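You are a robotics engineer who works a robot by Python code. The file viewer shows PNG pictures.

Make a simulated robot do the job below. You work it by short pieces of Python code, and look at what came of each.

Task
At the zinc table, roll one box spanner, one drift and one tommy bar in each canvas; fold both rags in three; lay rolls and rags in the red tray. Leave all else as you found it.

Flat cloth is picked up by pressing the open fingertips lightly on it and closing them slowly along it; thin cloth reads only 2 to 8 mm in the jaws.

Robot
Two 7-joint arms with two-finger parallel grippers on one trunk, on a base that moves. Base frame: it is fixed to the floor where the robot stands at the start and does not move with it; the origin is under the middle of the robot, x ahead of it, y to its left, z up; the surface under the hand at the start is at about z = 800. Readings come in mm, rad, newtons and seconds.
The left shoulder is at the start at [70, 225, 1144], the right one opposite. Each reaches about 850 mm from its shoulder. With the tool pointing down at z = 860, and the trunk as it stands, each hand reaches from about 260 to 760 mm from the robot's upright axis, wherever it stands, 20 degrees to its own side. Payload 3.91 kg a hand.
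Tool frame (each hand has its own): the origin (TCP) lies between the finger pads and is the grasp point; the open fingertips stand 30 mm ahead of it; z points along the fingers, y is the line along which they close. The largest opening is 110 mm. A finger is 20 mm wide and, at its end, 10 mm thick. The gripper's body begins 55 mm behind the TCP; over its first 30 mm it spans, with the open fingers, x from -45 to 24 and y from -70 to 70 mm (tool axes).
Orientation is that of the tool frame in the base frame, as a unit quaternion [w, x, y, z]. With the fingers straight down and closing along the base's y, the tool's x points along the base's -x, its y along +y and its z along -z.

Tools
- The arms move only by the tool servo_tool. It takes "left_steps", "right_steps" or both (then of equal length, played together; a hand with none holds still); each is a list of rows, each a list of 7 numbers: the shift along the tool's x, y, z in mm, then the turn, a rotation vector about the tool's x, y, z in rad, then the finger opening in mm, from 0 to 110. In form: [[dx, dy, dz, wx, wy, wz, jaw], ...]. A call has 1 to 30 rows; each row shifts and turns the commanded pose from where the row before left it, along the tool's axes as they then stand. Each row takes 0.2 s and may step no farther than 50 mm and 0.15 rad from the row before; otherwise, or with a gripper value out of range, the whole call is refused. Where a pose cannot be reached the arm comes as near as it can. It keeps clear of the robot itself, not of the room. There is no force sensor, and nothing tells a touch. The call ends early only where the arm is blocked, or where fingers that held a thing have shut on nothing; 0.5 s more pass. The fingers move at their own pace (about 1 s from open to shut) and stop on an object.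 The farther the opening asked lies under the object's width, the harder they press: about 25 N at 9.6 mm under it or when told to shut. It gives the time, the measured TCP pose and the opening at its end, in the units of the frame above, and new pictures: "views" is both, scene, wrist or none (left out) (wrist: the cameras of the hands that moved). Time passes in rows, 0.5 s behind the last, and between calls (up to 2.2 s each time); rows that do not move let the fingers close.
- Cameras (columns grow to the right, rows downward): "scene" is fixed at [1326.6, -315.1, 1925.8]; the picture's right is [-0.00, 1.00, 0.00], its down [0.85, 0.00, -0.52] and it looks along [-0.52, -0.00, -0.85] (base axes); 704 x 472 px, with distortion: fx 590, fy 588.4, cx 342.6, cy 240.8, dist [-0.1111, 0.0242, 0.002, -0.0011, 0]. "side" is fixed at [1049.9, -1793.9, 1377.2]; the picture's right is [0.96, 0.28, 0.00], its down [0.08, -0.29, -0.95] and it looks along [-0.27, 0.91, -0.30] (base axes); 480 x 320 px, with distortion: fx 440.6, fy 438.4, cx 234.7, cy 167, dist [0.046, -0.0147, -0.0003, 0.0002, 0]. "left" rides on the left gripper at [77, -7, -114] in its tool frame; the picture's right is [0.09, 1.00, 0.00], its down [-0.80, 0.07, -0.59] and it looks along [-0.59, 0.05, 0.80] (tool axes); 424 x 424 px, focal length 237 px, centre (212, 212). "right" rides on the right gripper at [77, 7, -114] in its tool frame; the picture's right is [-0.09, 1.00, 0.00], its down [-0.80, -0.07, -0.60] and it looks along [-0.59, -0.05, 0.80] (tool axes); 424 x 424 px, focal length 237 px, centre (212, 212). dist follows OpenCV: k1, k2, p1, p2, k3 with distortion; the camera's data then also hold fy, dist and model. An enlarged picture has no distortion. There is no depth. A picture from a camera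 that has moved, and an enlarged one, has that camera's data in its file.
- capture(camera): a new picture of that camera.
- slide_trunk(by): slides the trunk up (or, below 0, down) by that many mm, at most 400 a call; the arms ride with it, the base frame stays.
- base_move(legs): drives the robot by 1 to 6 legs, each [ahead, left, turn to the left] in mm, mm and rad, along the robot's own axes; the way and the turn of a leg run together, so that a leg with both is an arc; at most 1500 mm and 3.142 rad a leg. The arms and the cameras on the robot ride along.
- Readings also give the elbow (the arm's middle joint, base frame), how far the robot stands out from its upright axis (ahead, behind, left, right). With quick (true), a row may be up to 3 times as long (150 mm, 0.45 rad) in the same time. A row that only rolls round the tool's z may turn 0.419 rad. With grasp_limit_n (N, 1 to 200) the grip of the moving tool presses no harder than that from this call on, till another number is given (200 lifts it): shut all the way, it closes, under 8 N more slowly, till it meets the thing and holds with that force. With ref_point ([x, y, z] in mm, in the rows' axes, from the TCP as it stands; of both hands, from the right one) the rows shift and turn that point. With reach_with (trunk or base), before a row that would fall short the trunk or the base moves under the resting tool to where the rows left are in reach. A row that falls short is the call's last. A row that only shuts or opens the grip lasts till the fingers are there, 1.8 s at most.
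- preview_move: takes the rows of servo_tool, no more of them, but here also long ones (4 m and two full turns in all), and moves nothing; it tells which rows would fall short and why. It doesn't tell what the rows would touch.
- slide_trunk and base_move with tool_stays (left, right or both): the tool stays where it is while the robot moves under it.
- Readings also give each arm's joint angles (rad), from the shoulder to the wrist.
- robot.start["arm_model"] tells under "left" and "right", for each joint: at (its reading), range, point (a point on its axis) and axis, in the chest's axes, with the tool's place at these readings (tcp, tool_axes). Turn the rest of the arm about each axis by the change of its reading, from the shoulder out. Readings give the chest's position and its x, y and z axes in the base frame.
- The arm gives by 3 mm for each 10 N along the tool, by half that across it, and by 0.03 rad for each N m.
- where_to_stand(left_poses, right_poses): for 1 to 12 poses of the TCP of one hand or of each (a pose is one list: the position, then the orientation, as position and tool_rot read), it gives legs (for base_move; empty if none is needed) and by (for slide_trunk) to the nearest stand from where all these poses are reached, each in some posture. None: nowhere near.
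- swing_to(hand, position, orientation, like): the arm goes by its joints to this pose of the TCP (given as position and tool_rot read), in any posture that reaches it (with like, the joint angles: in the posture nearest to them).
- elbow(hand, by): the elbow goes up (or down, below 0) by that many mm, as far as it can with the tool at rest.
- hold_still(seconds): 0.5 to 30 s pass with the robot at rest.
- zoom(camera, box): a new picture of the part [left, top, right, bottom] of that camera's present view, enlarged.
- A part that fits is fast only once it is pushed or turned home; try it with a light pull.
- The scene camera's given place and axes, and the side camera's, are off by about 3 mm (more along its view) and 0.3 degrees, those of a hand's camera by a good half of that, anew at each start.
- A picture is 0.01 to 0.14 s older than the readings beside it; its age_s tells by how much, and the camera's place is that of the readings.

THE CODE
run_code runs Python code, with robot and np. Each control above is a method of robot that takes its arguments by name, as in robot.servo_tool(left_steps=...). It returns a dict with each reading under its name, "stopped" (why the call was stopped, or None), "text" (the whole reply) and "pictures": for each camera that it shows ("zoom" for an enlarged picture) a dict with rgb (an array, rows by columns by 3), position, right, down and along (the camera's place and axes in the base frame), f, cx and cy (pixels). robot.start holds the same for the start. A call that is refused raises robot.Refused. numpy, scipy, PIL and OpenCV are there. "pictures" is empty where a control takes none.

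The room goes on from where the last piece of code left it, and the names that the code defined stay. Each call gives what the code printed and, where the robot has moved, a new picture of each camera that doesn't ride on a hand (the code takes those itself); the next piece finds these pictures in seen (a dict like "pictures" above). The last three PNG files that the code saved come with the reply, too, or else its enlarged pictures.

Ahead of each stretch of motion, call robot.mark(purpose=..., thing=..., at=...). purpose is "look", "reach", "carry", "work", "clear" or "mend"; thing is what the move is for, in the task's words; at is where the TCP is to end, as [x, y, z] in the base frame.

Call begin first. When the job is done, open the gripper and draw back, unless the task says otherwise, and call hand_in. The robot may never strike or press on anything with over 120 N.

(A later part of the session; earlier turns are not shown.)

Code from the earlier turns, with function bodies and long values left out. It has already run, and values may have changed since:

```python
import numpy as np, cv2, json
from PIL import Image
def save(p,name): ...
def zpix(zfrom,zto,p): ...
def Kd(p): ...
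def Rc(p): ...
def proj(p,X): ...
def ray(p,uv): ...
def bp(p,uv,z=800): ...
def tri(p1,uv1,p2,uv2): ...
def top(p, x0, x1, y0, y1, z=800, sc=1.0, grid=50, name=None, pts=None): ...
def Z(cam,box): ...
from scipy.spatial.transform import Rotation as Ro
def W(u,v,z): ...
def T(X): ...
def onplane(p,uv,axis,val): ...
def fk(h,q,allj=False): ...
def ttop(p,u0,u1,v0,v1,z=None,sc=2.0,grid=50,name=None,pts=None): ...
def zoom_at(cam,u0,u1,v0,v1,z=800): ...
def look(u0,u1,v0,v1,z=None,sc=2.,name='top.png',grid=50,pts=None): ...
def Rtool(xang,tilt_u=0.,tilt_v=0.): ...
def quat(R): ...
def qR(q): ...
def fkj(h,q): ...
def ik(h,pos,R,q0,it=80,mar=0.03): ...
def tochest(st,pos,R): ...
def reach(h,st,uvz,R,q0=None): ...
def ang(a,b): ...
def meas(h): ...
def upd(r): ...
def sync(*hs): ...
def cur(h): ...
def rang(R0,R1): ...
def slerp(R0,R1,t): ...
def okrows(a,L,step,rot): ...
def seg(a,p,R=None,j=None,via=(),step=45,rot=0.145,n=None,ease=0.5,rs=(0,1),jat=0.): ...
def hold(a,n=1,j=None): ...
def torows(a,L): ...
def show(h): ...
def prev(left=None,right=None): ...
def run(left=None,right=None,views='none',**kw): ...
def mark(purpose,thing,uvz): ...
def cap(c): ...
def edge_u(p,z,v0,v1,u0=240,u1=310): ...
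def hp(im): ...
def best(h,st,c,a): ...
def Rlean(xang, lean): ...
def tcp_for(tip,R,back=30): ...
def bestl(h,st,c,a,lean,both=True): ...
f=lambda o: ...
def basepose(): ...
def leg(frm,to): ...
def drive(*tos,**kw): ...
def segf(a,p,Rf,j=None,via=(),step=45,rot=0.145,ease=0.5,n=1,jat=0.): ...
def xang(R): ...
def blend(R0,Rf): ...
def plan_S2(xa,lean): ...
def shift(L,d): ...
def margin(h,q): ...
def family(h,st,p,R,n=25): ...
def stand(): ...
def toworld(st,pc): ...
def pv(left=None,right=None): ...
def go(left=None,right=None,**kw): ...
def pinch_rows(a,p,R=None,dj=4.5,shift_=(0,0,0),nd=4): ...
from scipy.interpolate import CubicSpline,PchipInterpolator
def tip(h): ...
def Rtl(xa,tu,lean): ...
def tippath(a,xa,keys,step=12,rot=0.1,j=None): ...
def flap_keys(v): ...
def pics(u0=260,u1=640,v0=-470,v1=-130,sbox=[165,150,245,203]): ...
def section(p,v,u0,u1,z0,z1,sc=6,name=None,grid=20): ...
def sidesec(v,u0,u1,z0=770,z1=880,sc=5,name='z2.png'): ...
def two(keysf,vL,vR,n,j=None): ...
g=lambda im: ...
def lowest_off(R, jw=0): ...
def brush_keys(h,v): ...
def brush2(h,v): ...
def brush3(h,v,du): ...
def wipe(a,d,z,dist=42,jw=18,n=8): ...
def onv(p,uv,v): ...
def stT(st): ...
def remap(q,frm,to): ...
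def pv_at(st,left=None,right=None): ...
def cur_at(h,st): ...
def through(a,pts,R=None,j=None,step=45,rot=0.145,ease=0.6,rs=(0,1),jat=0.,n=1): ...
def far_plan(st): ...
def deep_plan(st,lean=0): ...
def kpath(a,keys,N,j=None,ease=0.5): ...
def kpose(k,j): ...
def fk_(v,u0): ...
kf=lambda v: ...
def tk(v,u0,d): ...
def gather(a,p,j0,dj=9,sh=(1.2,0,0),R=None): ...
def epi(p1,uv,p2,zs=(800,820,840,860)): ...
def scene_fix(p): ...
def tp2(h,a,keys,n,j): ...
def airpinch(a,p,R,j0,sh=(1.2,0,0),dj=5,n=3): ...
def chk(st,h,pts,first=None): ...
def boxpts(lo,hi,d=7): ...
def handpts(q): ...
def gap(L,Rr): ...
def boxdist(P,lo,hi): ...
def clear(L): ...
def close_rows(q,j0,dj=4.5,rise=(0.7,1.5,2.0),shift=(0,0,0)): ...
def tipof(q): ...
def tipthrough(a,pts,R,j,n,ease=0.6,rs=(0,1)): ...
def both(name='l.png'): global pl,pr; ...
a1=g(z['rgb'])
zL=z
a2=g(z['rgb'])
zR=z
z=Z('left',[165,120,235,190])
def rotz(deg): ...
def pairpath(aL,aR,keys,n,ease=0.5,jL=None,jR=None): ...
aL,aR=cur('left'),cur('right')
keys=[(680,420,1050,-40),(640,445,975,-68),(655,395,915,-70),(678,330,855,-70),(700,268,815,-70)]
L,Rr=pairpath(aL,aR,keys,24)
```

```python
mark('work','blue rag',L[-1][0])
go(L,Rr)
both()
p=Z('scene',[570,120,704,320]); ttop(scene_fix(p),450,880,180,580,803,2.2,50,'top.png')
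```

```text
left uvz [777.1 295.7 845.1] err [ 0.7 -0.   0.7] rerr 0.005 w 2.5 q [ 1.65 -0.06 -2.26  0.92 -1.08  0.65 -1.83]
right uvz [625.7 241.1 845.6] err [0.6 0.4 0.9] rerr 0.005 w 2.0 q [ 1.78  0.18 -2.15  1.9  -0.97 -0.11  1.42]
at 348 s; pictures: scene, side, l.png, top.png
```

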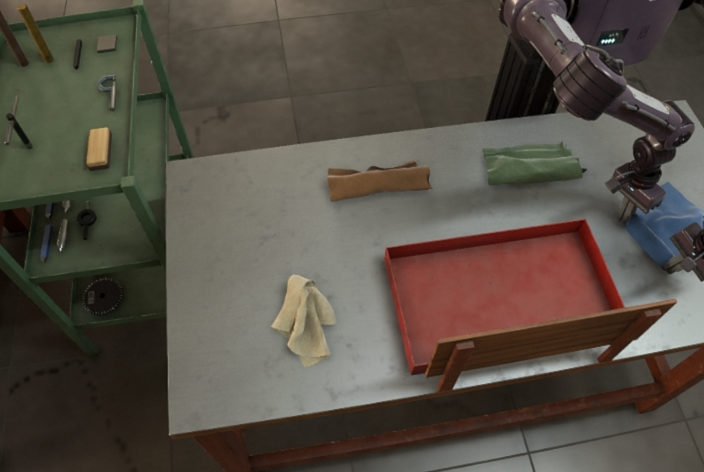

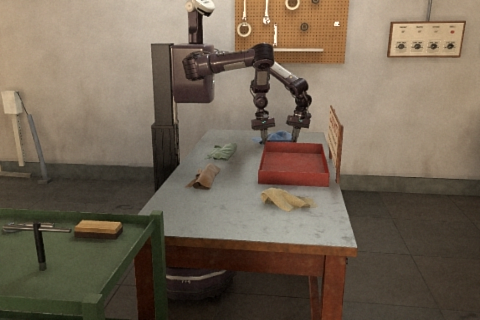

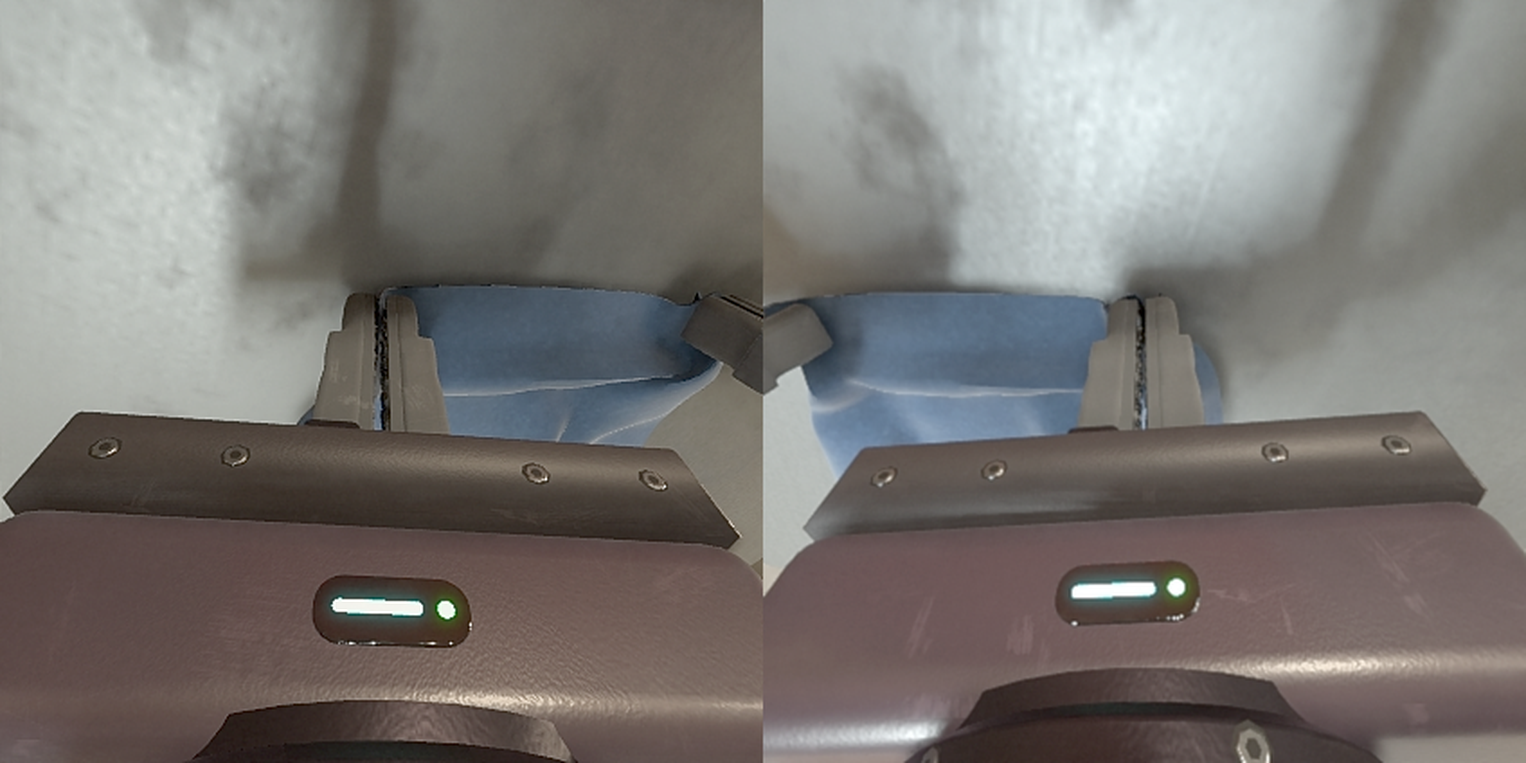

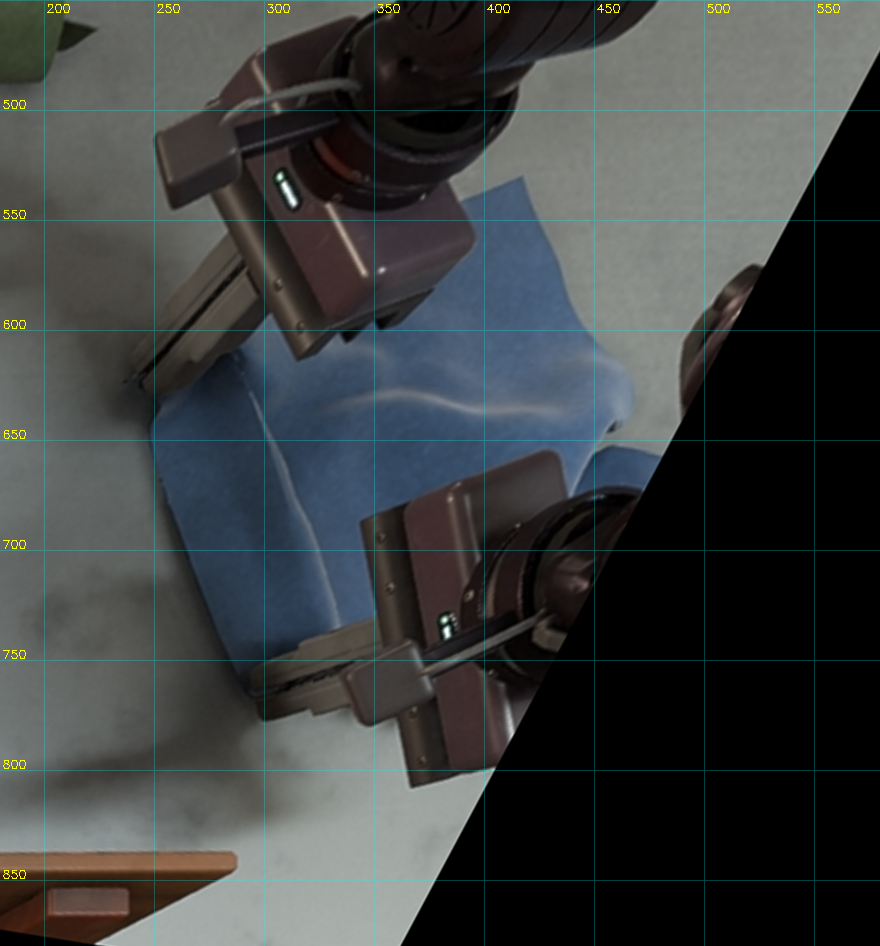

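```python
aL,aR=cur('left'),cur('right')
RD=Rtool(-70)
L=hold(aL,1,20)+hold(aL,1,34)
L+=tipthrough(L[-1],[(774,300,850),(750,360,900),(650,425,900),(575,422,872),(560,418,850)],RD,34,13)
print(okrows(aL,L,45,0.145),gap(L,[aR]),pv(L))
if min(gap(L,[aR]))>15:
    mark('reach','blue rag',L[-1][0])
    go(L)
    both()
    zl=Z('left',[110,60,310,260]); q=dict(zl); q['rgb']=g(zl['rgb']); ttop(q,500,620,350,480,802,6,20,'top.png')
    p=Z('scene',[570,120,704,320]); ttop(scene_fix(p),450,880,180,580,803,2.2,50,'z1.png')
```

```text
True [41, 41, 43, 47, 50, 52, 52, 52, 69, 62, 38, 32, 38, 41, 40] every row is in reach
left uvz [560.4 418.1 880.8] err [0.4 0.1 0.8] rerr 0.006 w 33.5 q [ 1.88  0.75 -2.19  2.23 -1.11 -0.06 -1.5 ]
at 353 s; pictures: scene, side, l.png, top.png, z1.png
```

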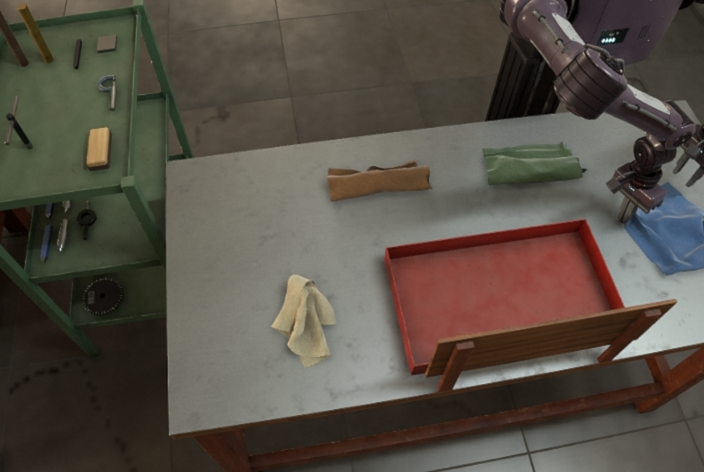

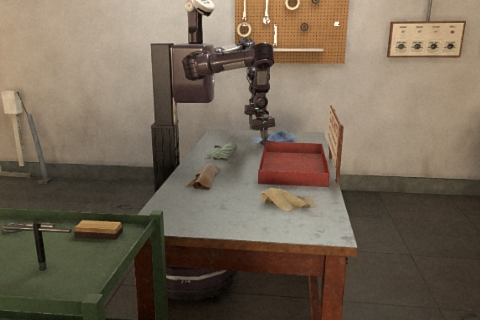

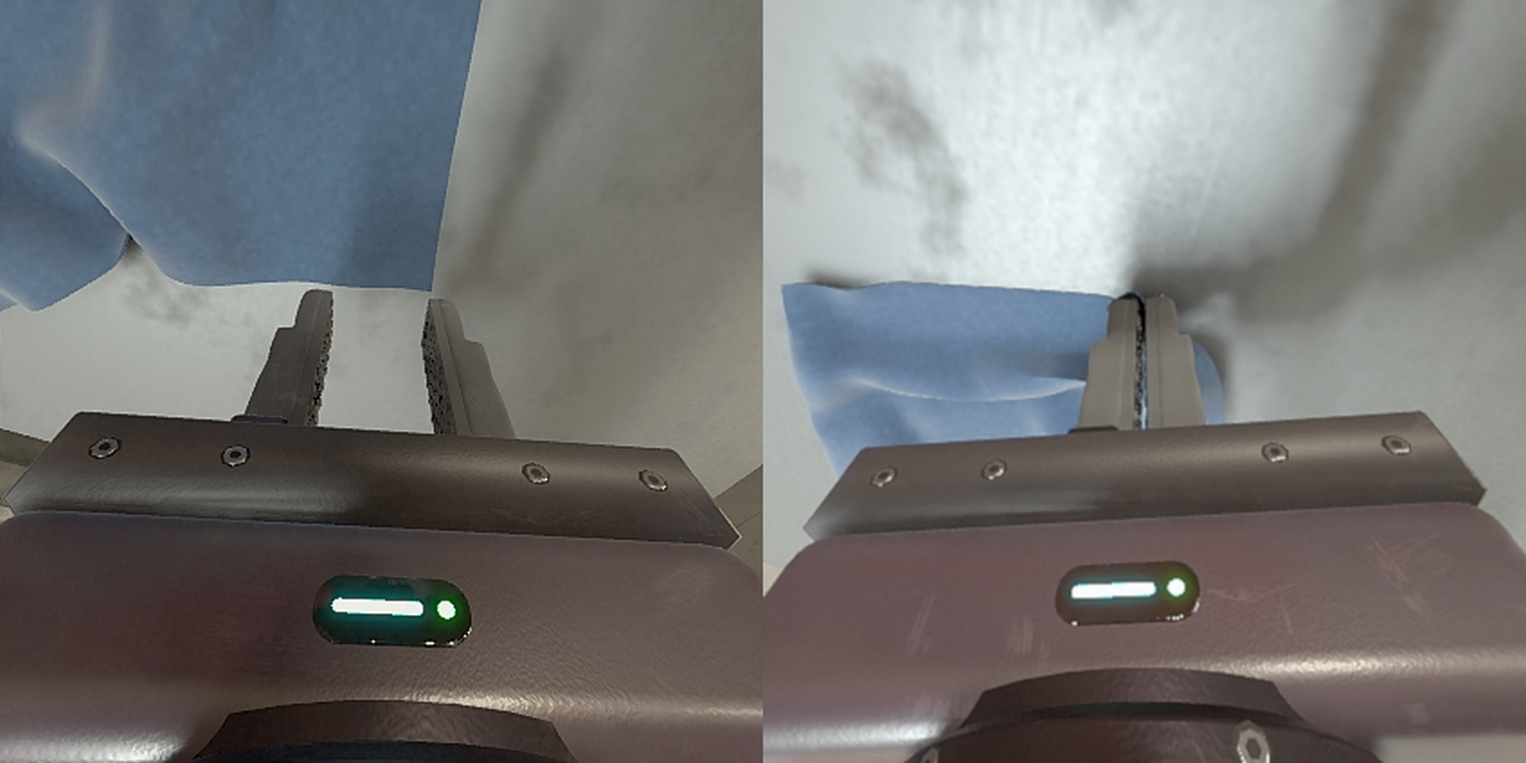

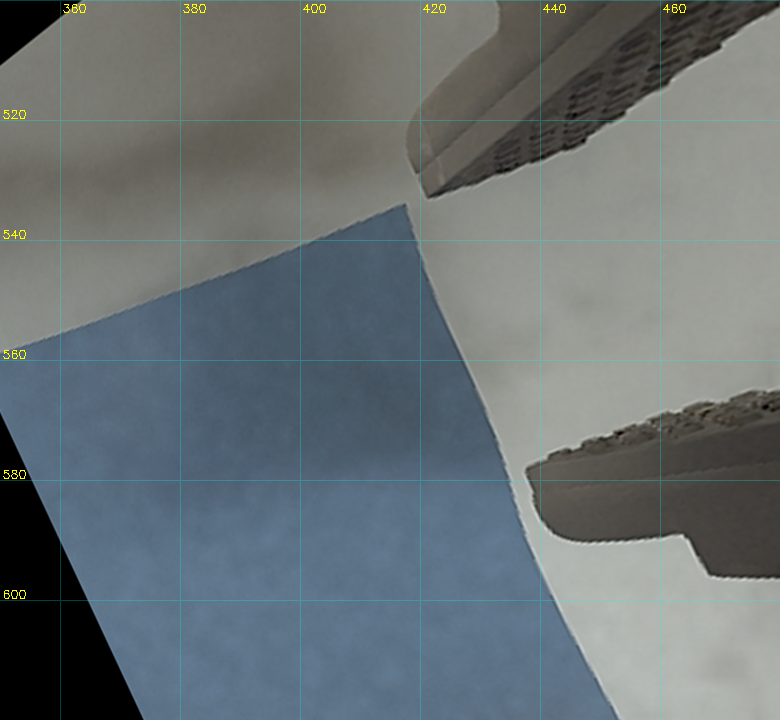

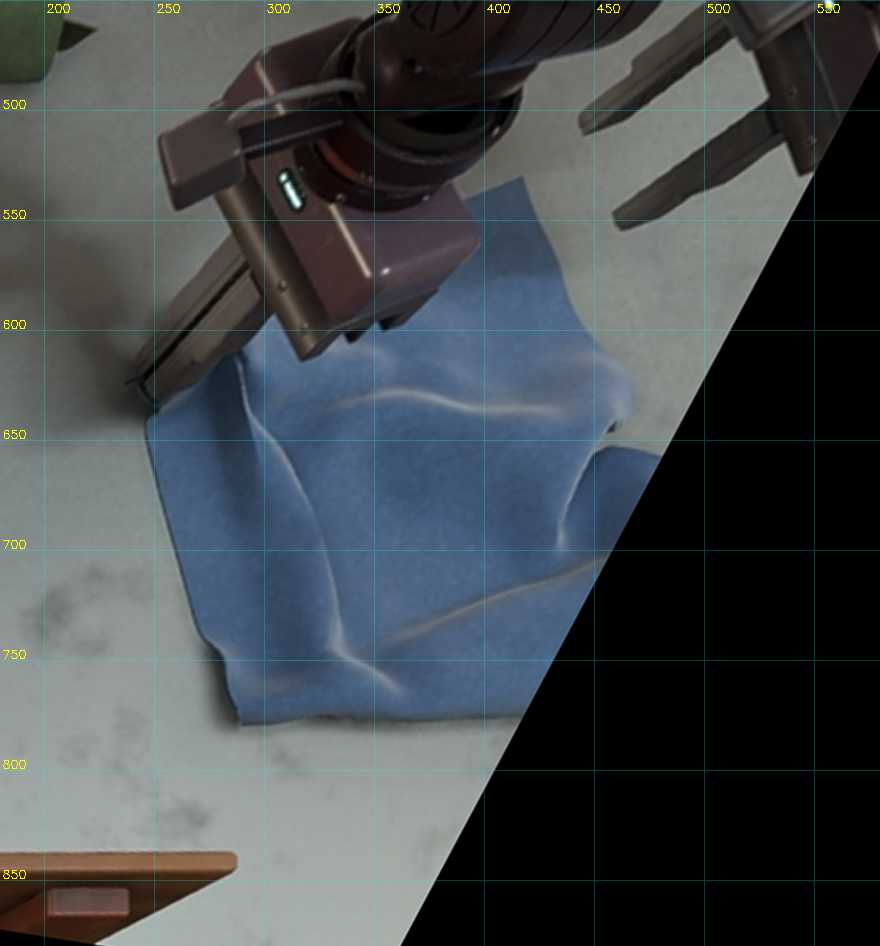

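```python
aL=cur('left'); RD=Rtool(-69)
L=seg(aL,(558.5,415.5,841),RD,34,step=18,n=3)
L+=seg(L[-1],(558.5,415.5,828.8),step=14,n=3,ease=0.9); L+=hold(L[-1],1)
L+=close_rows(L[-1],34,4.1)
mark('reach','blue rag',L[-1][0])
go(L)
z=Z('left',[140,110,290,260]); Image.fromarray(g(z['rgb'])).resize((848,848),Image.LANCZOS).save('z1.png')
aL,aR=cur('left'),cur('right')
RL=Rtool(-90); RR=Rtool(-90)
L=tipthrough(aL,[(562,418,840),(610,435,960),(640,444,1050),(645,445,1085)],RL,1.0,16)
Rr=tipthrough(aR,[(627,244,845),(635,247,960),(644,251,1050),(645,252,1085)],RR,1.0,16)
print(okrows(aL,L,45,0.145),okrows(aR,Rr,45,0.145),[int(np.linalg.norm(tipof(a)-tipof(b))) for a,b in zip(L,Rr)],gap(L,Rr),pv(L,Rr))
```

```text
left uvz [559.  415.4 832. ] err [ 0.5 -0.1  1.2] rerr 0.005 w 2.3 q [ 1.7   0.73 -2.18  2.14 -1.07 -0.19 -1.55]
True True [187, 186, 185, 185, 186, 186, 187, 188, 189, 190, 191, 192, 192, 193, 193, 193] [36, 35, 35, 35, 35, 36, 37, 39, 40, 41, 42, 42, 43, 43, 43, 43] every row is in reach
at 363 s; pictures: scene, side, z1.png
```

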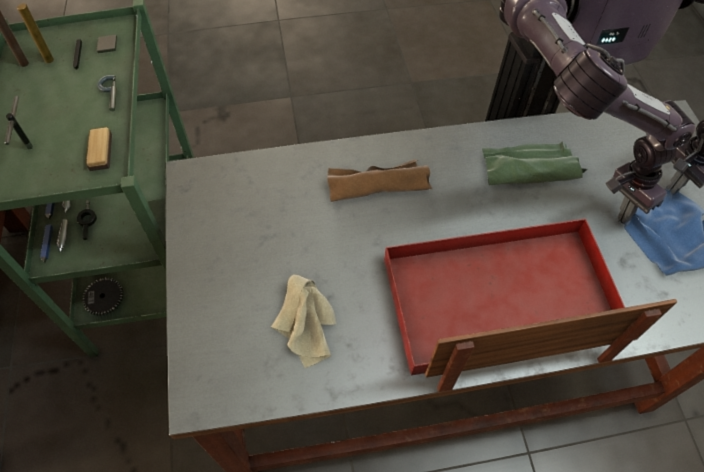

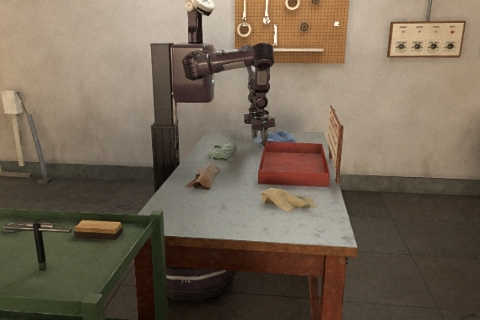

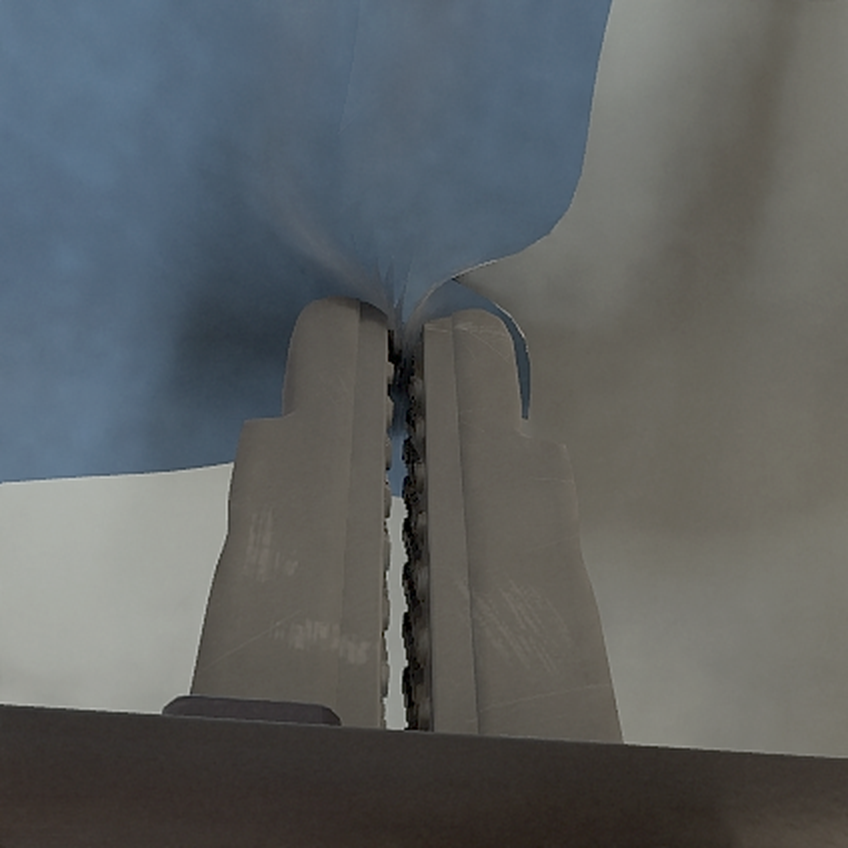

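```python
L=tipthrough(aL,[(562,418,840),(610,435,960),(640,442,1050),(645,442,1080)],RL,1.0,16)
Rr=tipthrough(aR,[(627,244,845),(635,247,960),(644,251,1050),(645,252,1080)],RR,1.0,16)
mark('work','blue rag',L[-1][0])
go(L,Rr)
both()
sidesec(300,520,780,780,1120,2.6)
p=Z('scene',[584,100,704,280]); save(p,'z1.png')
```

```text
left uvz [ 645.3  442.4 1110.1] err [0.3 0.4 0.1] rerr 0.003 w 2.3 q [ 2.5   0.66 -2.19  1.97 -1.32  0.65 -2.07]
right uvz [ 645.8  251.7 1110.1] err [ 0.8 -0.3  0.1] rerr 0.002 w 2.0 q [ 2.35  0.23 -1.93  1.81 -1.23  0.7   1.66]
at 368 s; pictures: scene, side, l.png, z2.png, z1.png
```

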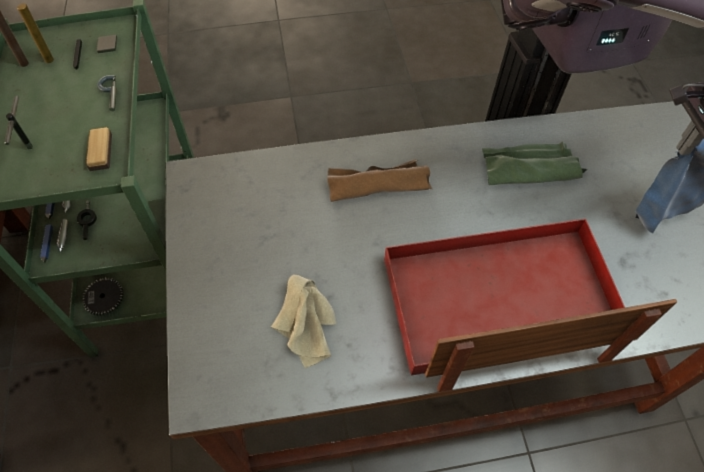

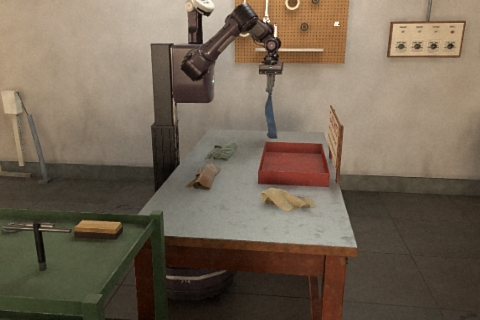

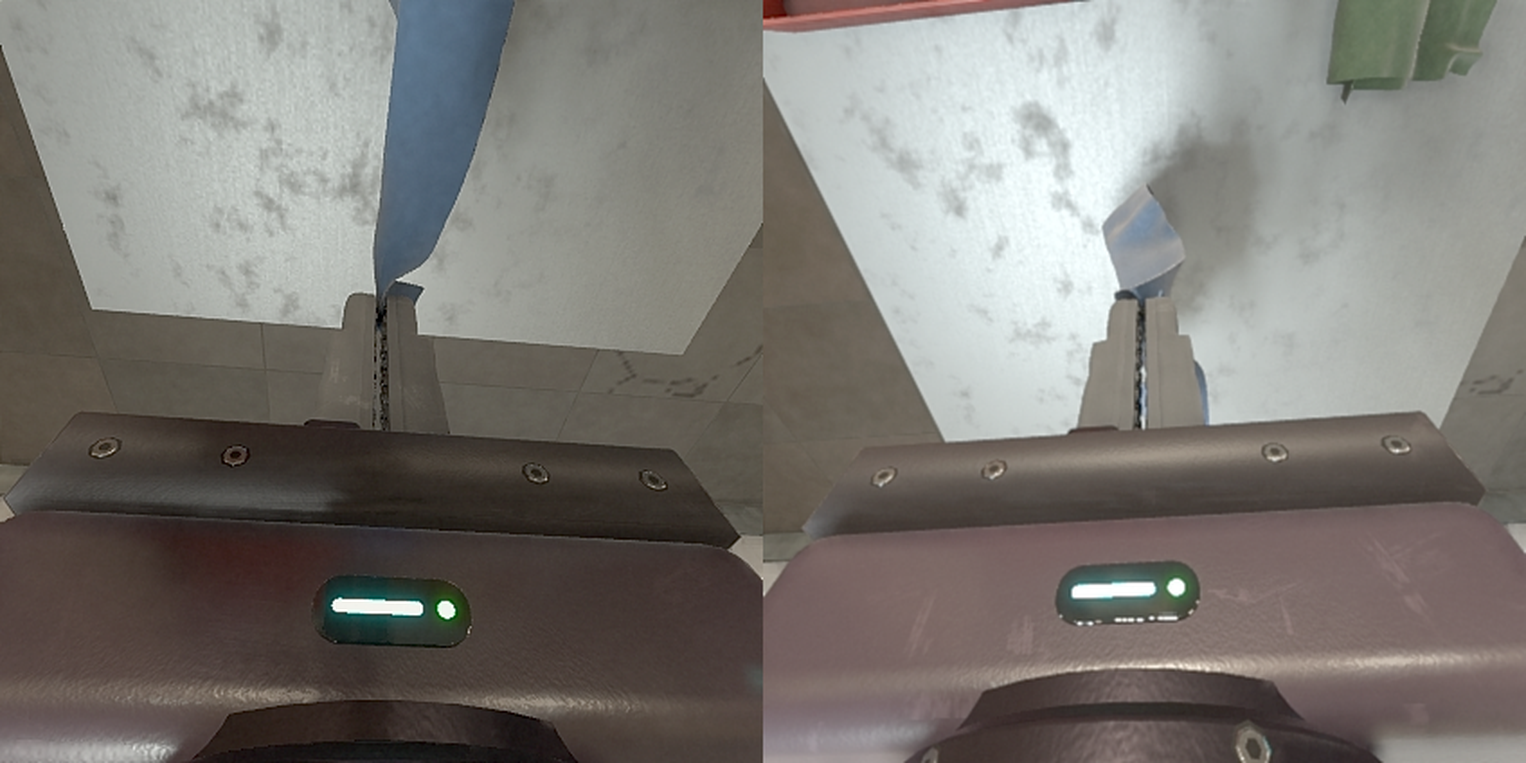

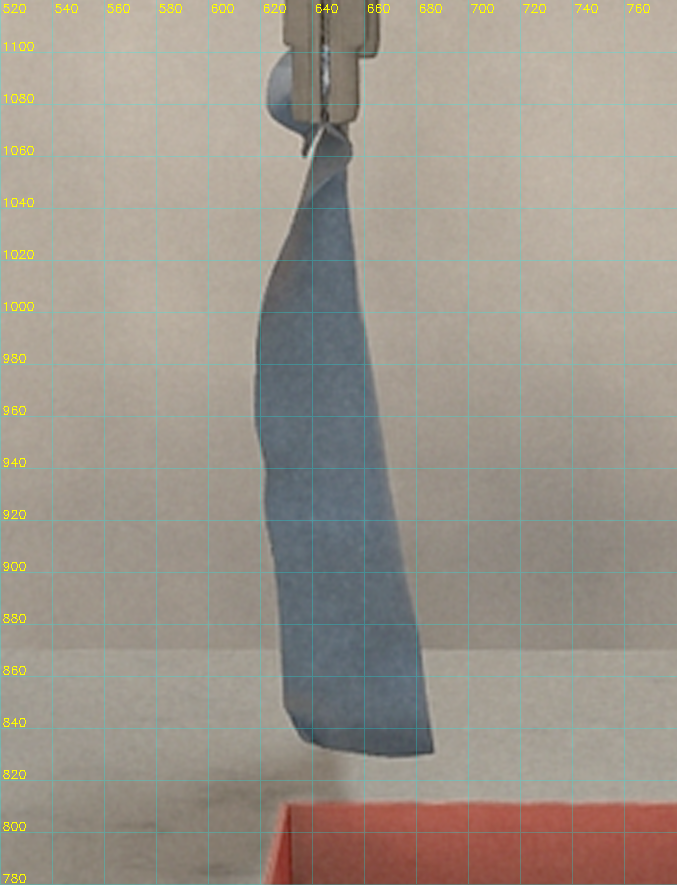

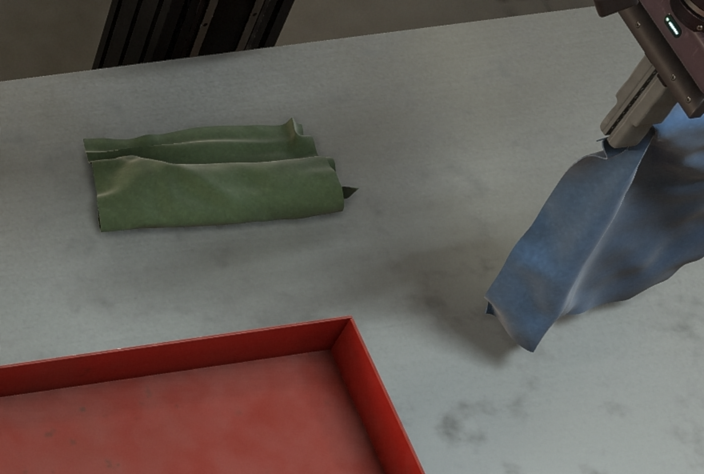

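```python
p=Z('scene',[624,130,704,240]); Image.fromarray(g(p['rgb'])).save('z1.png'); ps=p
z=Z('right',[160,80,280,250]); Image.fromarray(g(z['rgb'])).resize((z['rgb'].shape[1]*2,z['rgb'].shape[0]*2),Image.LANCZOS).save('z2.png'); zR=z
sidesec(270,600,690,1020,1120,8,'top.png')
```

```text
at 370 s; pictures: z1.png, z2.png, top.png
```

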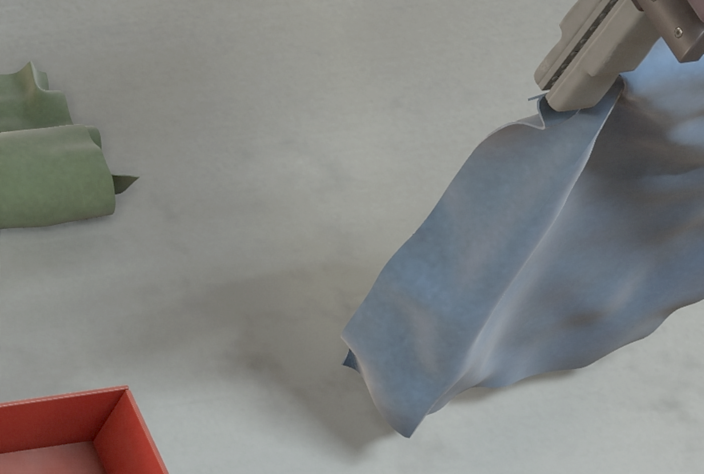

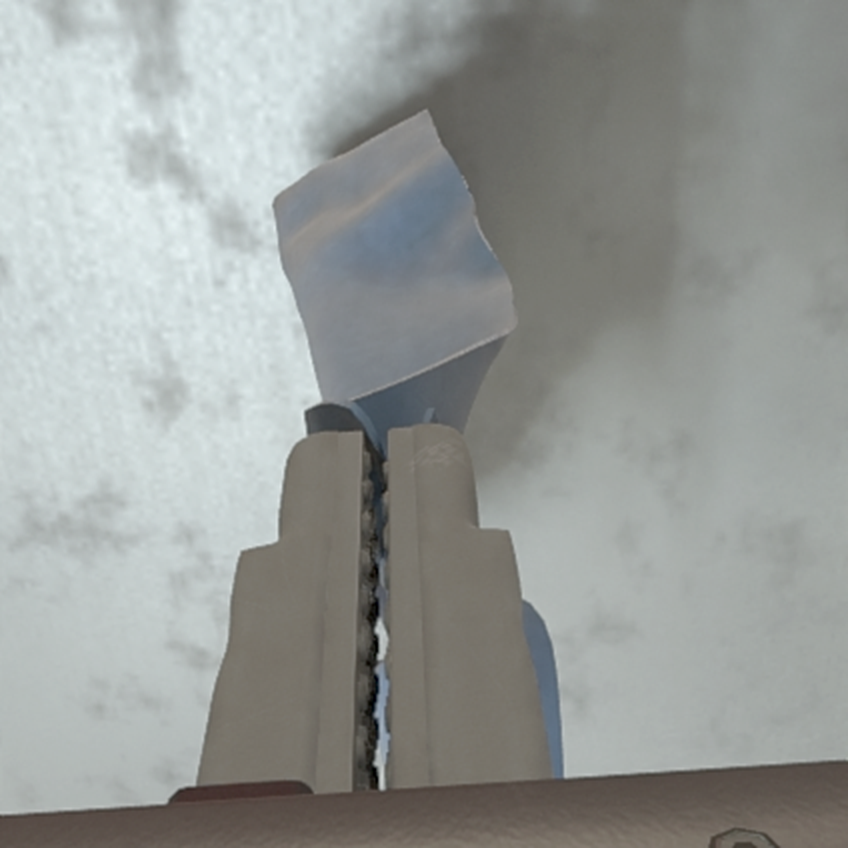

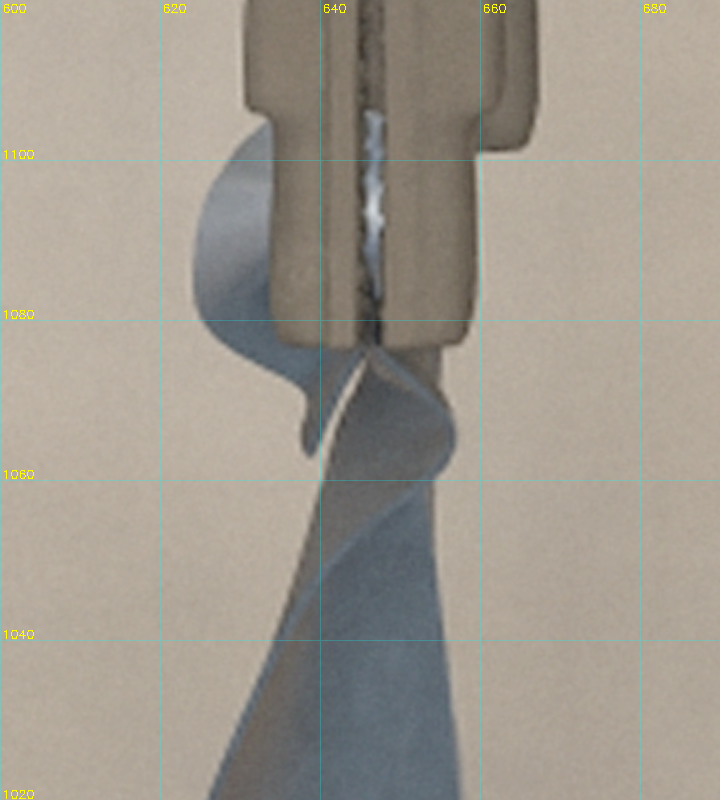

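```python
aL,aR=cur('left'),cur('right')
L=seg(aL,aL[0]+[0,5,0],n=3); Rr=seg(aR,aR[0]+[0,-8,0],n=3)
mark('work','blue rag',L[-1][0])
go(L,Rr)
both()
sidesec(300,560,740,800,1120,2.6)
p=Z('scene',[624,130,704,240]); Image.fromarray(g(p['rgb'])).save('z1.png'); ps=p
```

```text
left uvz [ 645.6  446.2 1110.3] err [ 0.6 -0.8  0.3] rerr 0.005 w 2.3 q [ 2.5   0.67 -2.19  1.96 -1.32  0.65 -2.09]
right uvz [ 645.5  244.8 1110.4] err [0.5 0.8 0.4] rerr 0.006 w 2.0 q [ 2.36  0.26 -1.93  1.83 -1.23  0.69  1.66]
at 372 s; pictures: scene, side, l.png, z2.png, z1.png
```

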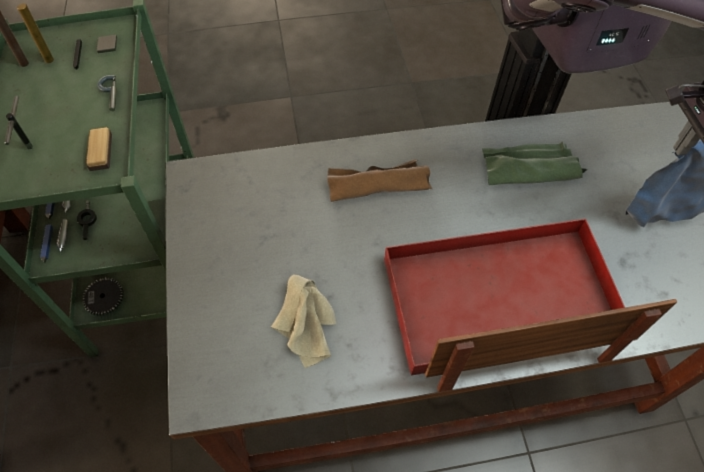

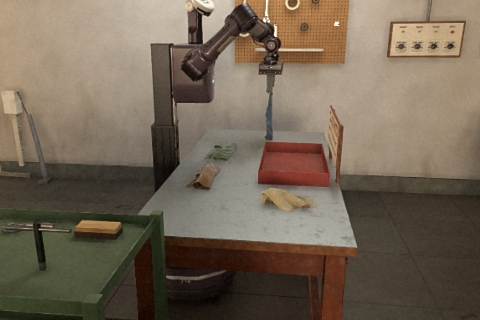

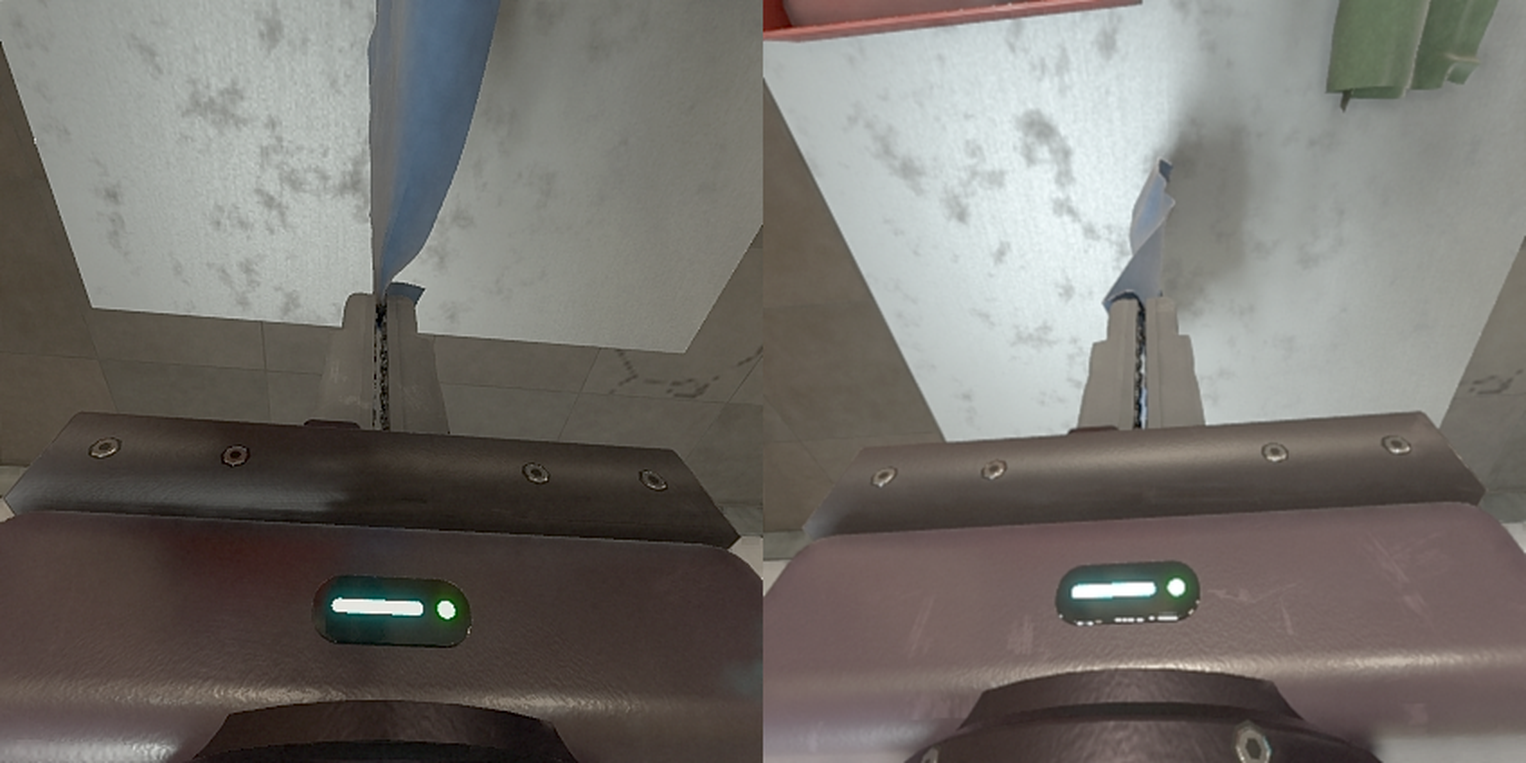

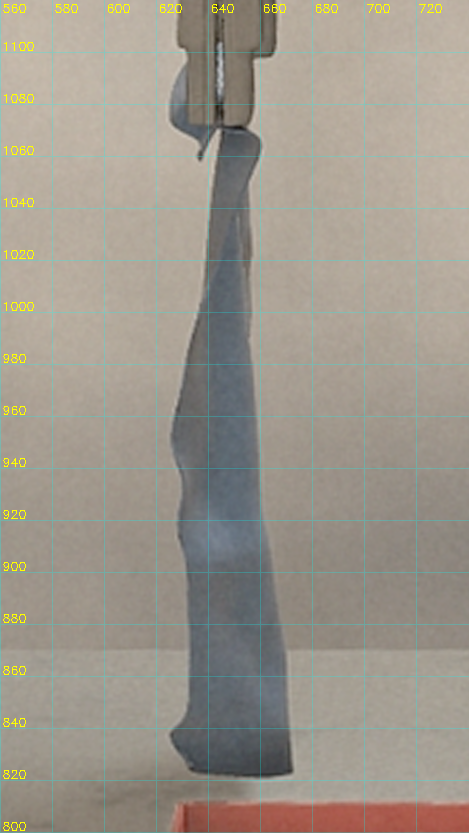

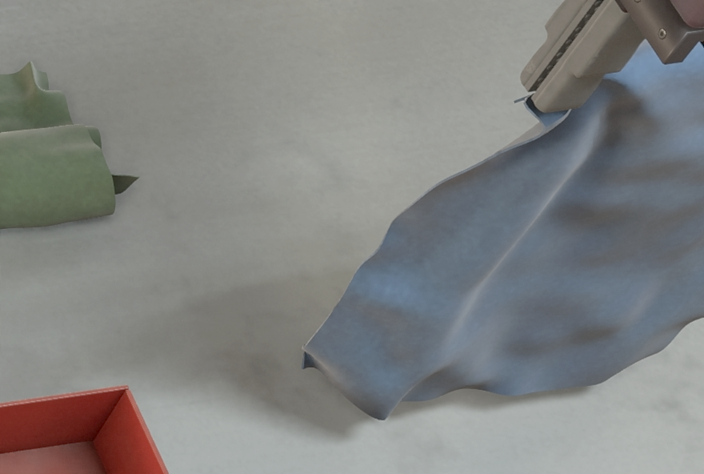

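```python
aL,aR=cur('left'),cur('right')
L,Rr=pairpath(aL,aR,[(636,347,1052,0,201),(600,349,1030,0,201),(545,352,985,0,201),(492,355,948,0,201)],14)
print(okrows(aL,L,45,0.145),pv(L,Rr))
mark('work','blue rag',L[-1][0])
go(L,Rr)
def bluelook(vv=255):
    sidesec(vv,440,680,780,980,4)
    p=Z('scene',[574,100,704,260]); ttop(scene_fix(p),440,700,200,520,803,3,20,'top.png')
bluelook()
```

```text
True left hand would fall short: row 13, 14 (row 13: joint 4, 5 at its end (1 is at the shoulder); short by 11.0 mm and 0.0 rad; the last pose is in reach with the trunk moved by 50.0 mm; with reach_with the robot looks for a place from which the rows are in reach)
PREVIEW: left hand would fall short: row 13, 14 (row 13: joint 4, 5 at its end (1 is at the shoulder); short by 11.0 mm and 0.0 rad; the last pose is in reach with the trunk moved by 50.0 mm; with reach_with the robot looks for a place from which the rows are in reach)
Traceback (most recent call last):
  File "code148", line 5, in <module>
    go(L,Rr)
    ~~^^^^^^
  File "code30", line 11, in go
    if 'every row is in reach' not in t: print('PREVIEW:',t); raise RuntimeError('not in reach, nothing moved')
                                                              ^^^^^^^^^^^^^^^^^^^^^^^^^^^^^^^^^^^^^^^^^^^^^^^^^
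RuntimeError: not in reach, nothing moved
at 372 s; pictures: scene, side
```

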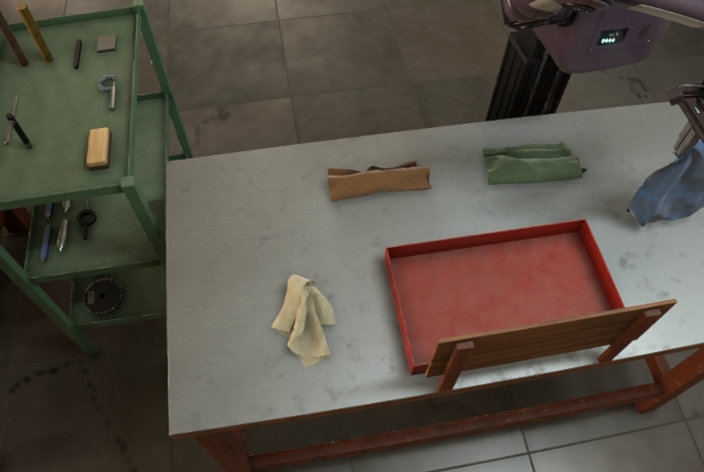

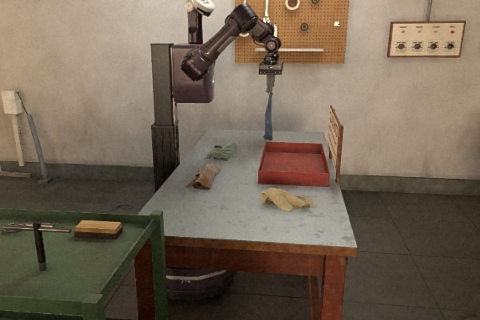

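```python
def bluelook(vv=255):
    sidesec(vv,460,700,780,980,4)
    p=Z('scene',[574,100,704,260]); ttop(scene_fix(p),460,720,200,520,803,3,20,'top.png')
L,Rr=pairpath(aL,aR,[(640,347,1052,0,201),(608,349,1030,0,201),(558,352,985,0,201),(510,355,948,0,201)],14)
mark('work','blue rag',L[-1][0])
go(L,Rr)
bluelook()
```

```text
left uvz [510.8 456.1 978.7] err [0.8 0.6 0.7] rerr 0.008 w 2.3 q [ 2.28  1.02 -2.2   2.52 -1.28  0.2  -1.82]
right uvz [510.8 256.4 978.7] err [0.8 1.9 0.7] rerr 0.005 w 2.0 q [ 2.12  0.15 -1.87  2.23 -1.07  0.3   2.17]
at 376 s; pictures: scene, side, z2.png, top.png
```

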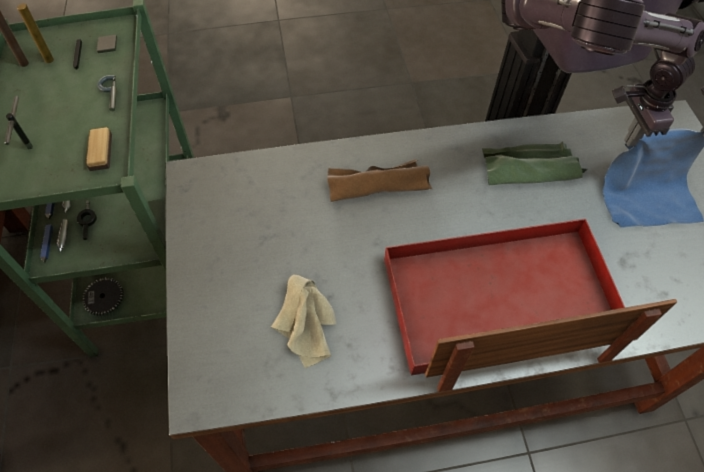

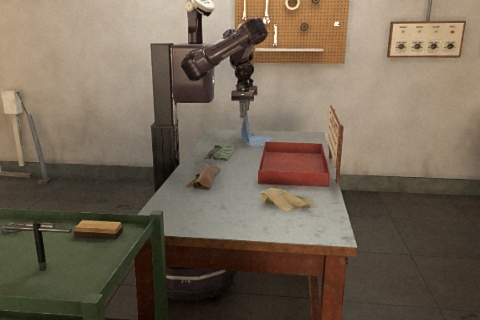

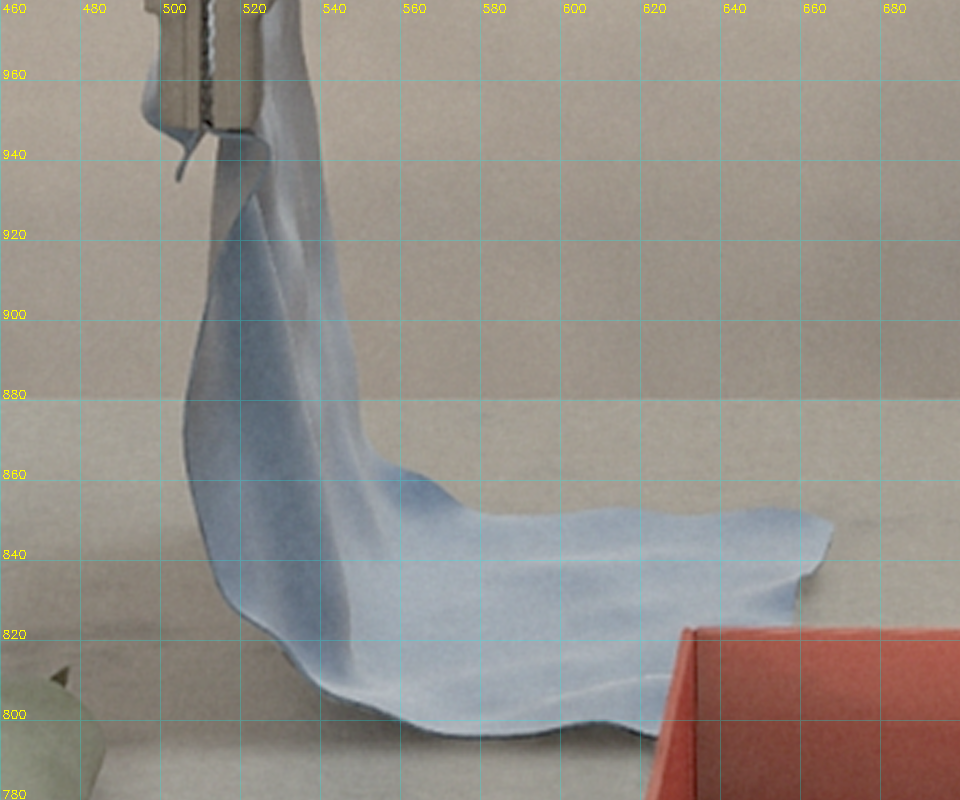

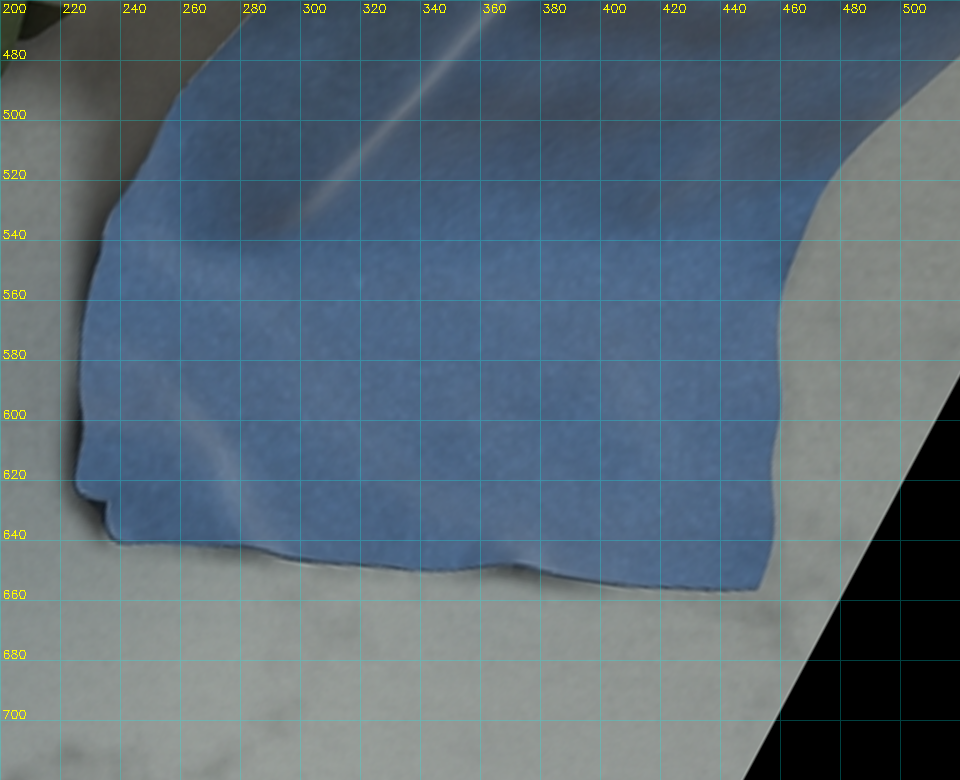

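```python
aL,aR=cur('left'),cur('right')
L,Rr=pairpath(aL,aR,[(560,354,953,0,200),(615,352,925,-1,200),(653,350,886,-2,200),(671,349,860,-2,200)],14)
mark('work','blue rag',L[-1][0])
go(L,Rr)
sidesec(250,500,740,780,920,5)
p=Z('scene',[574,120,704,280]); ttop(scene_fix(p),480,740,200,520,806,3,20,'top.png')
both()
```

```text
left uvz [674.8 448.9 890.7] err [ 0.4 -0.   0.7] rerr 0.005 w 2.3 q [ 1.9   0.65 -2.2   1.83 -1.09  0.15 -2.15]
right uvz [667.9 249.7 890.2] err [0.4 0.7 0.2] rerr 0.002 w 2.0 q [ 1.93  0.12 -2.2   1.74 -0.95  0.26  1.72]
at 379 s; pictures: scene, side, z2.png, top.png, l.png
```

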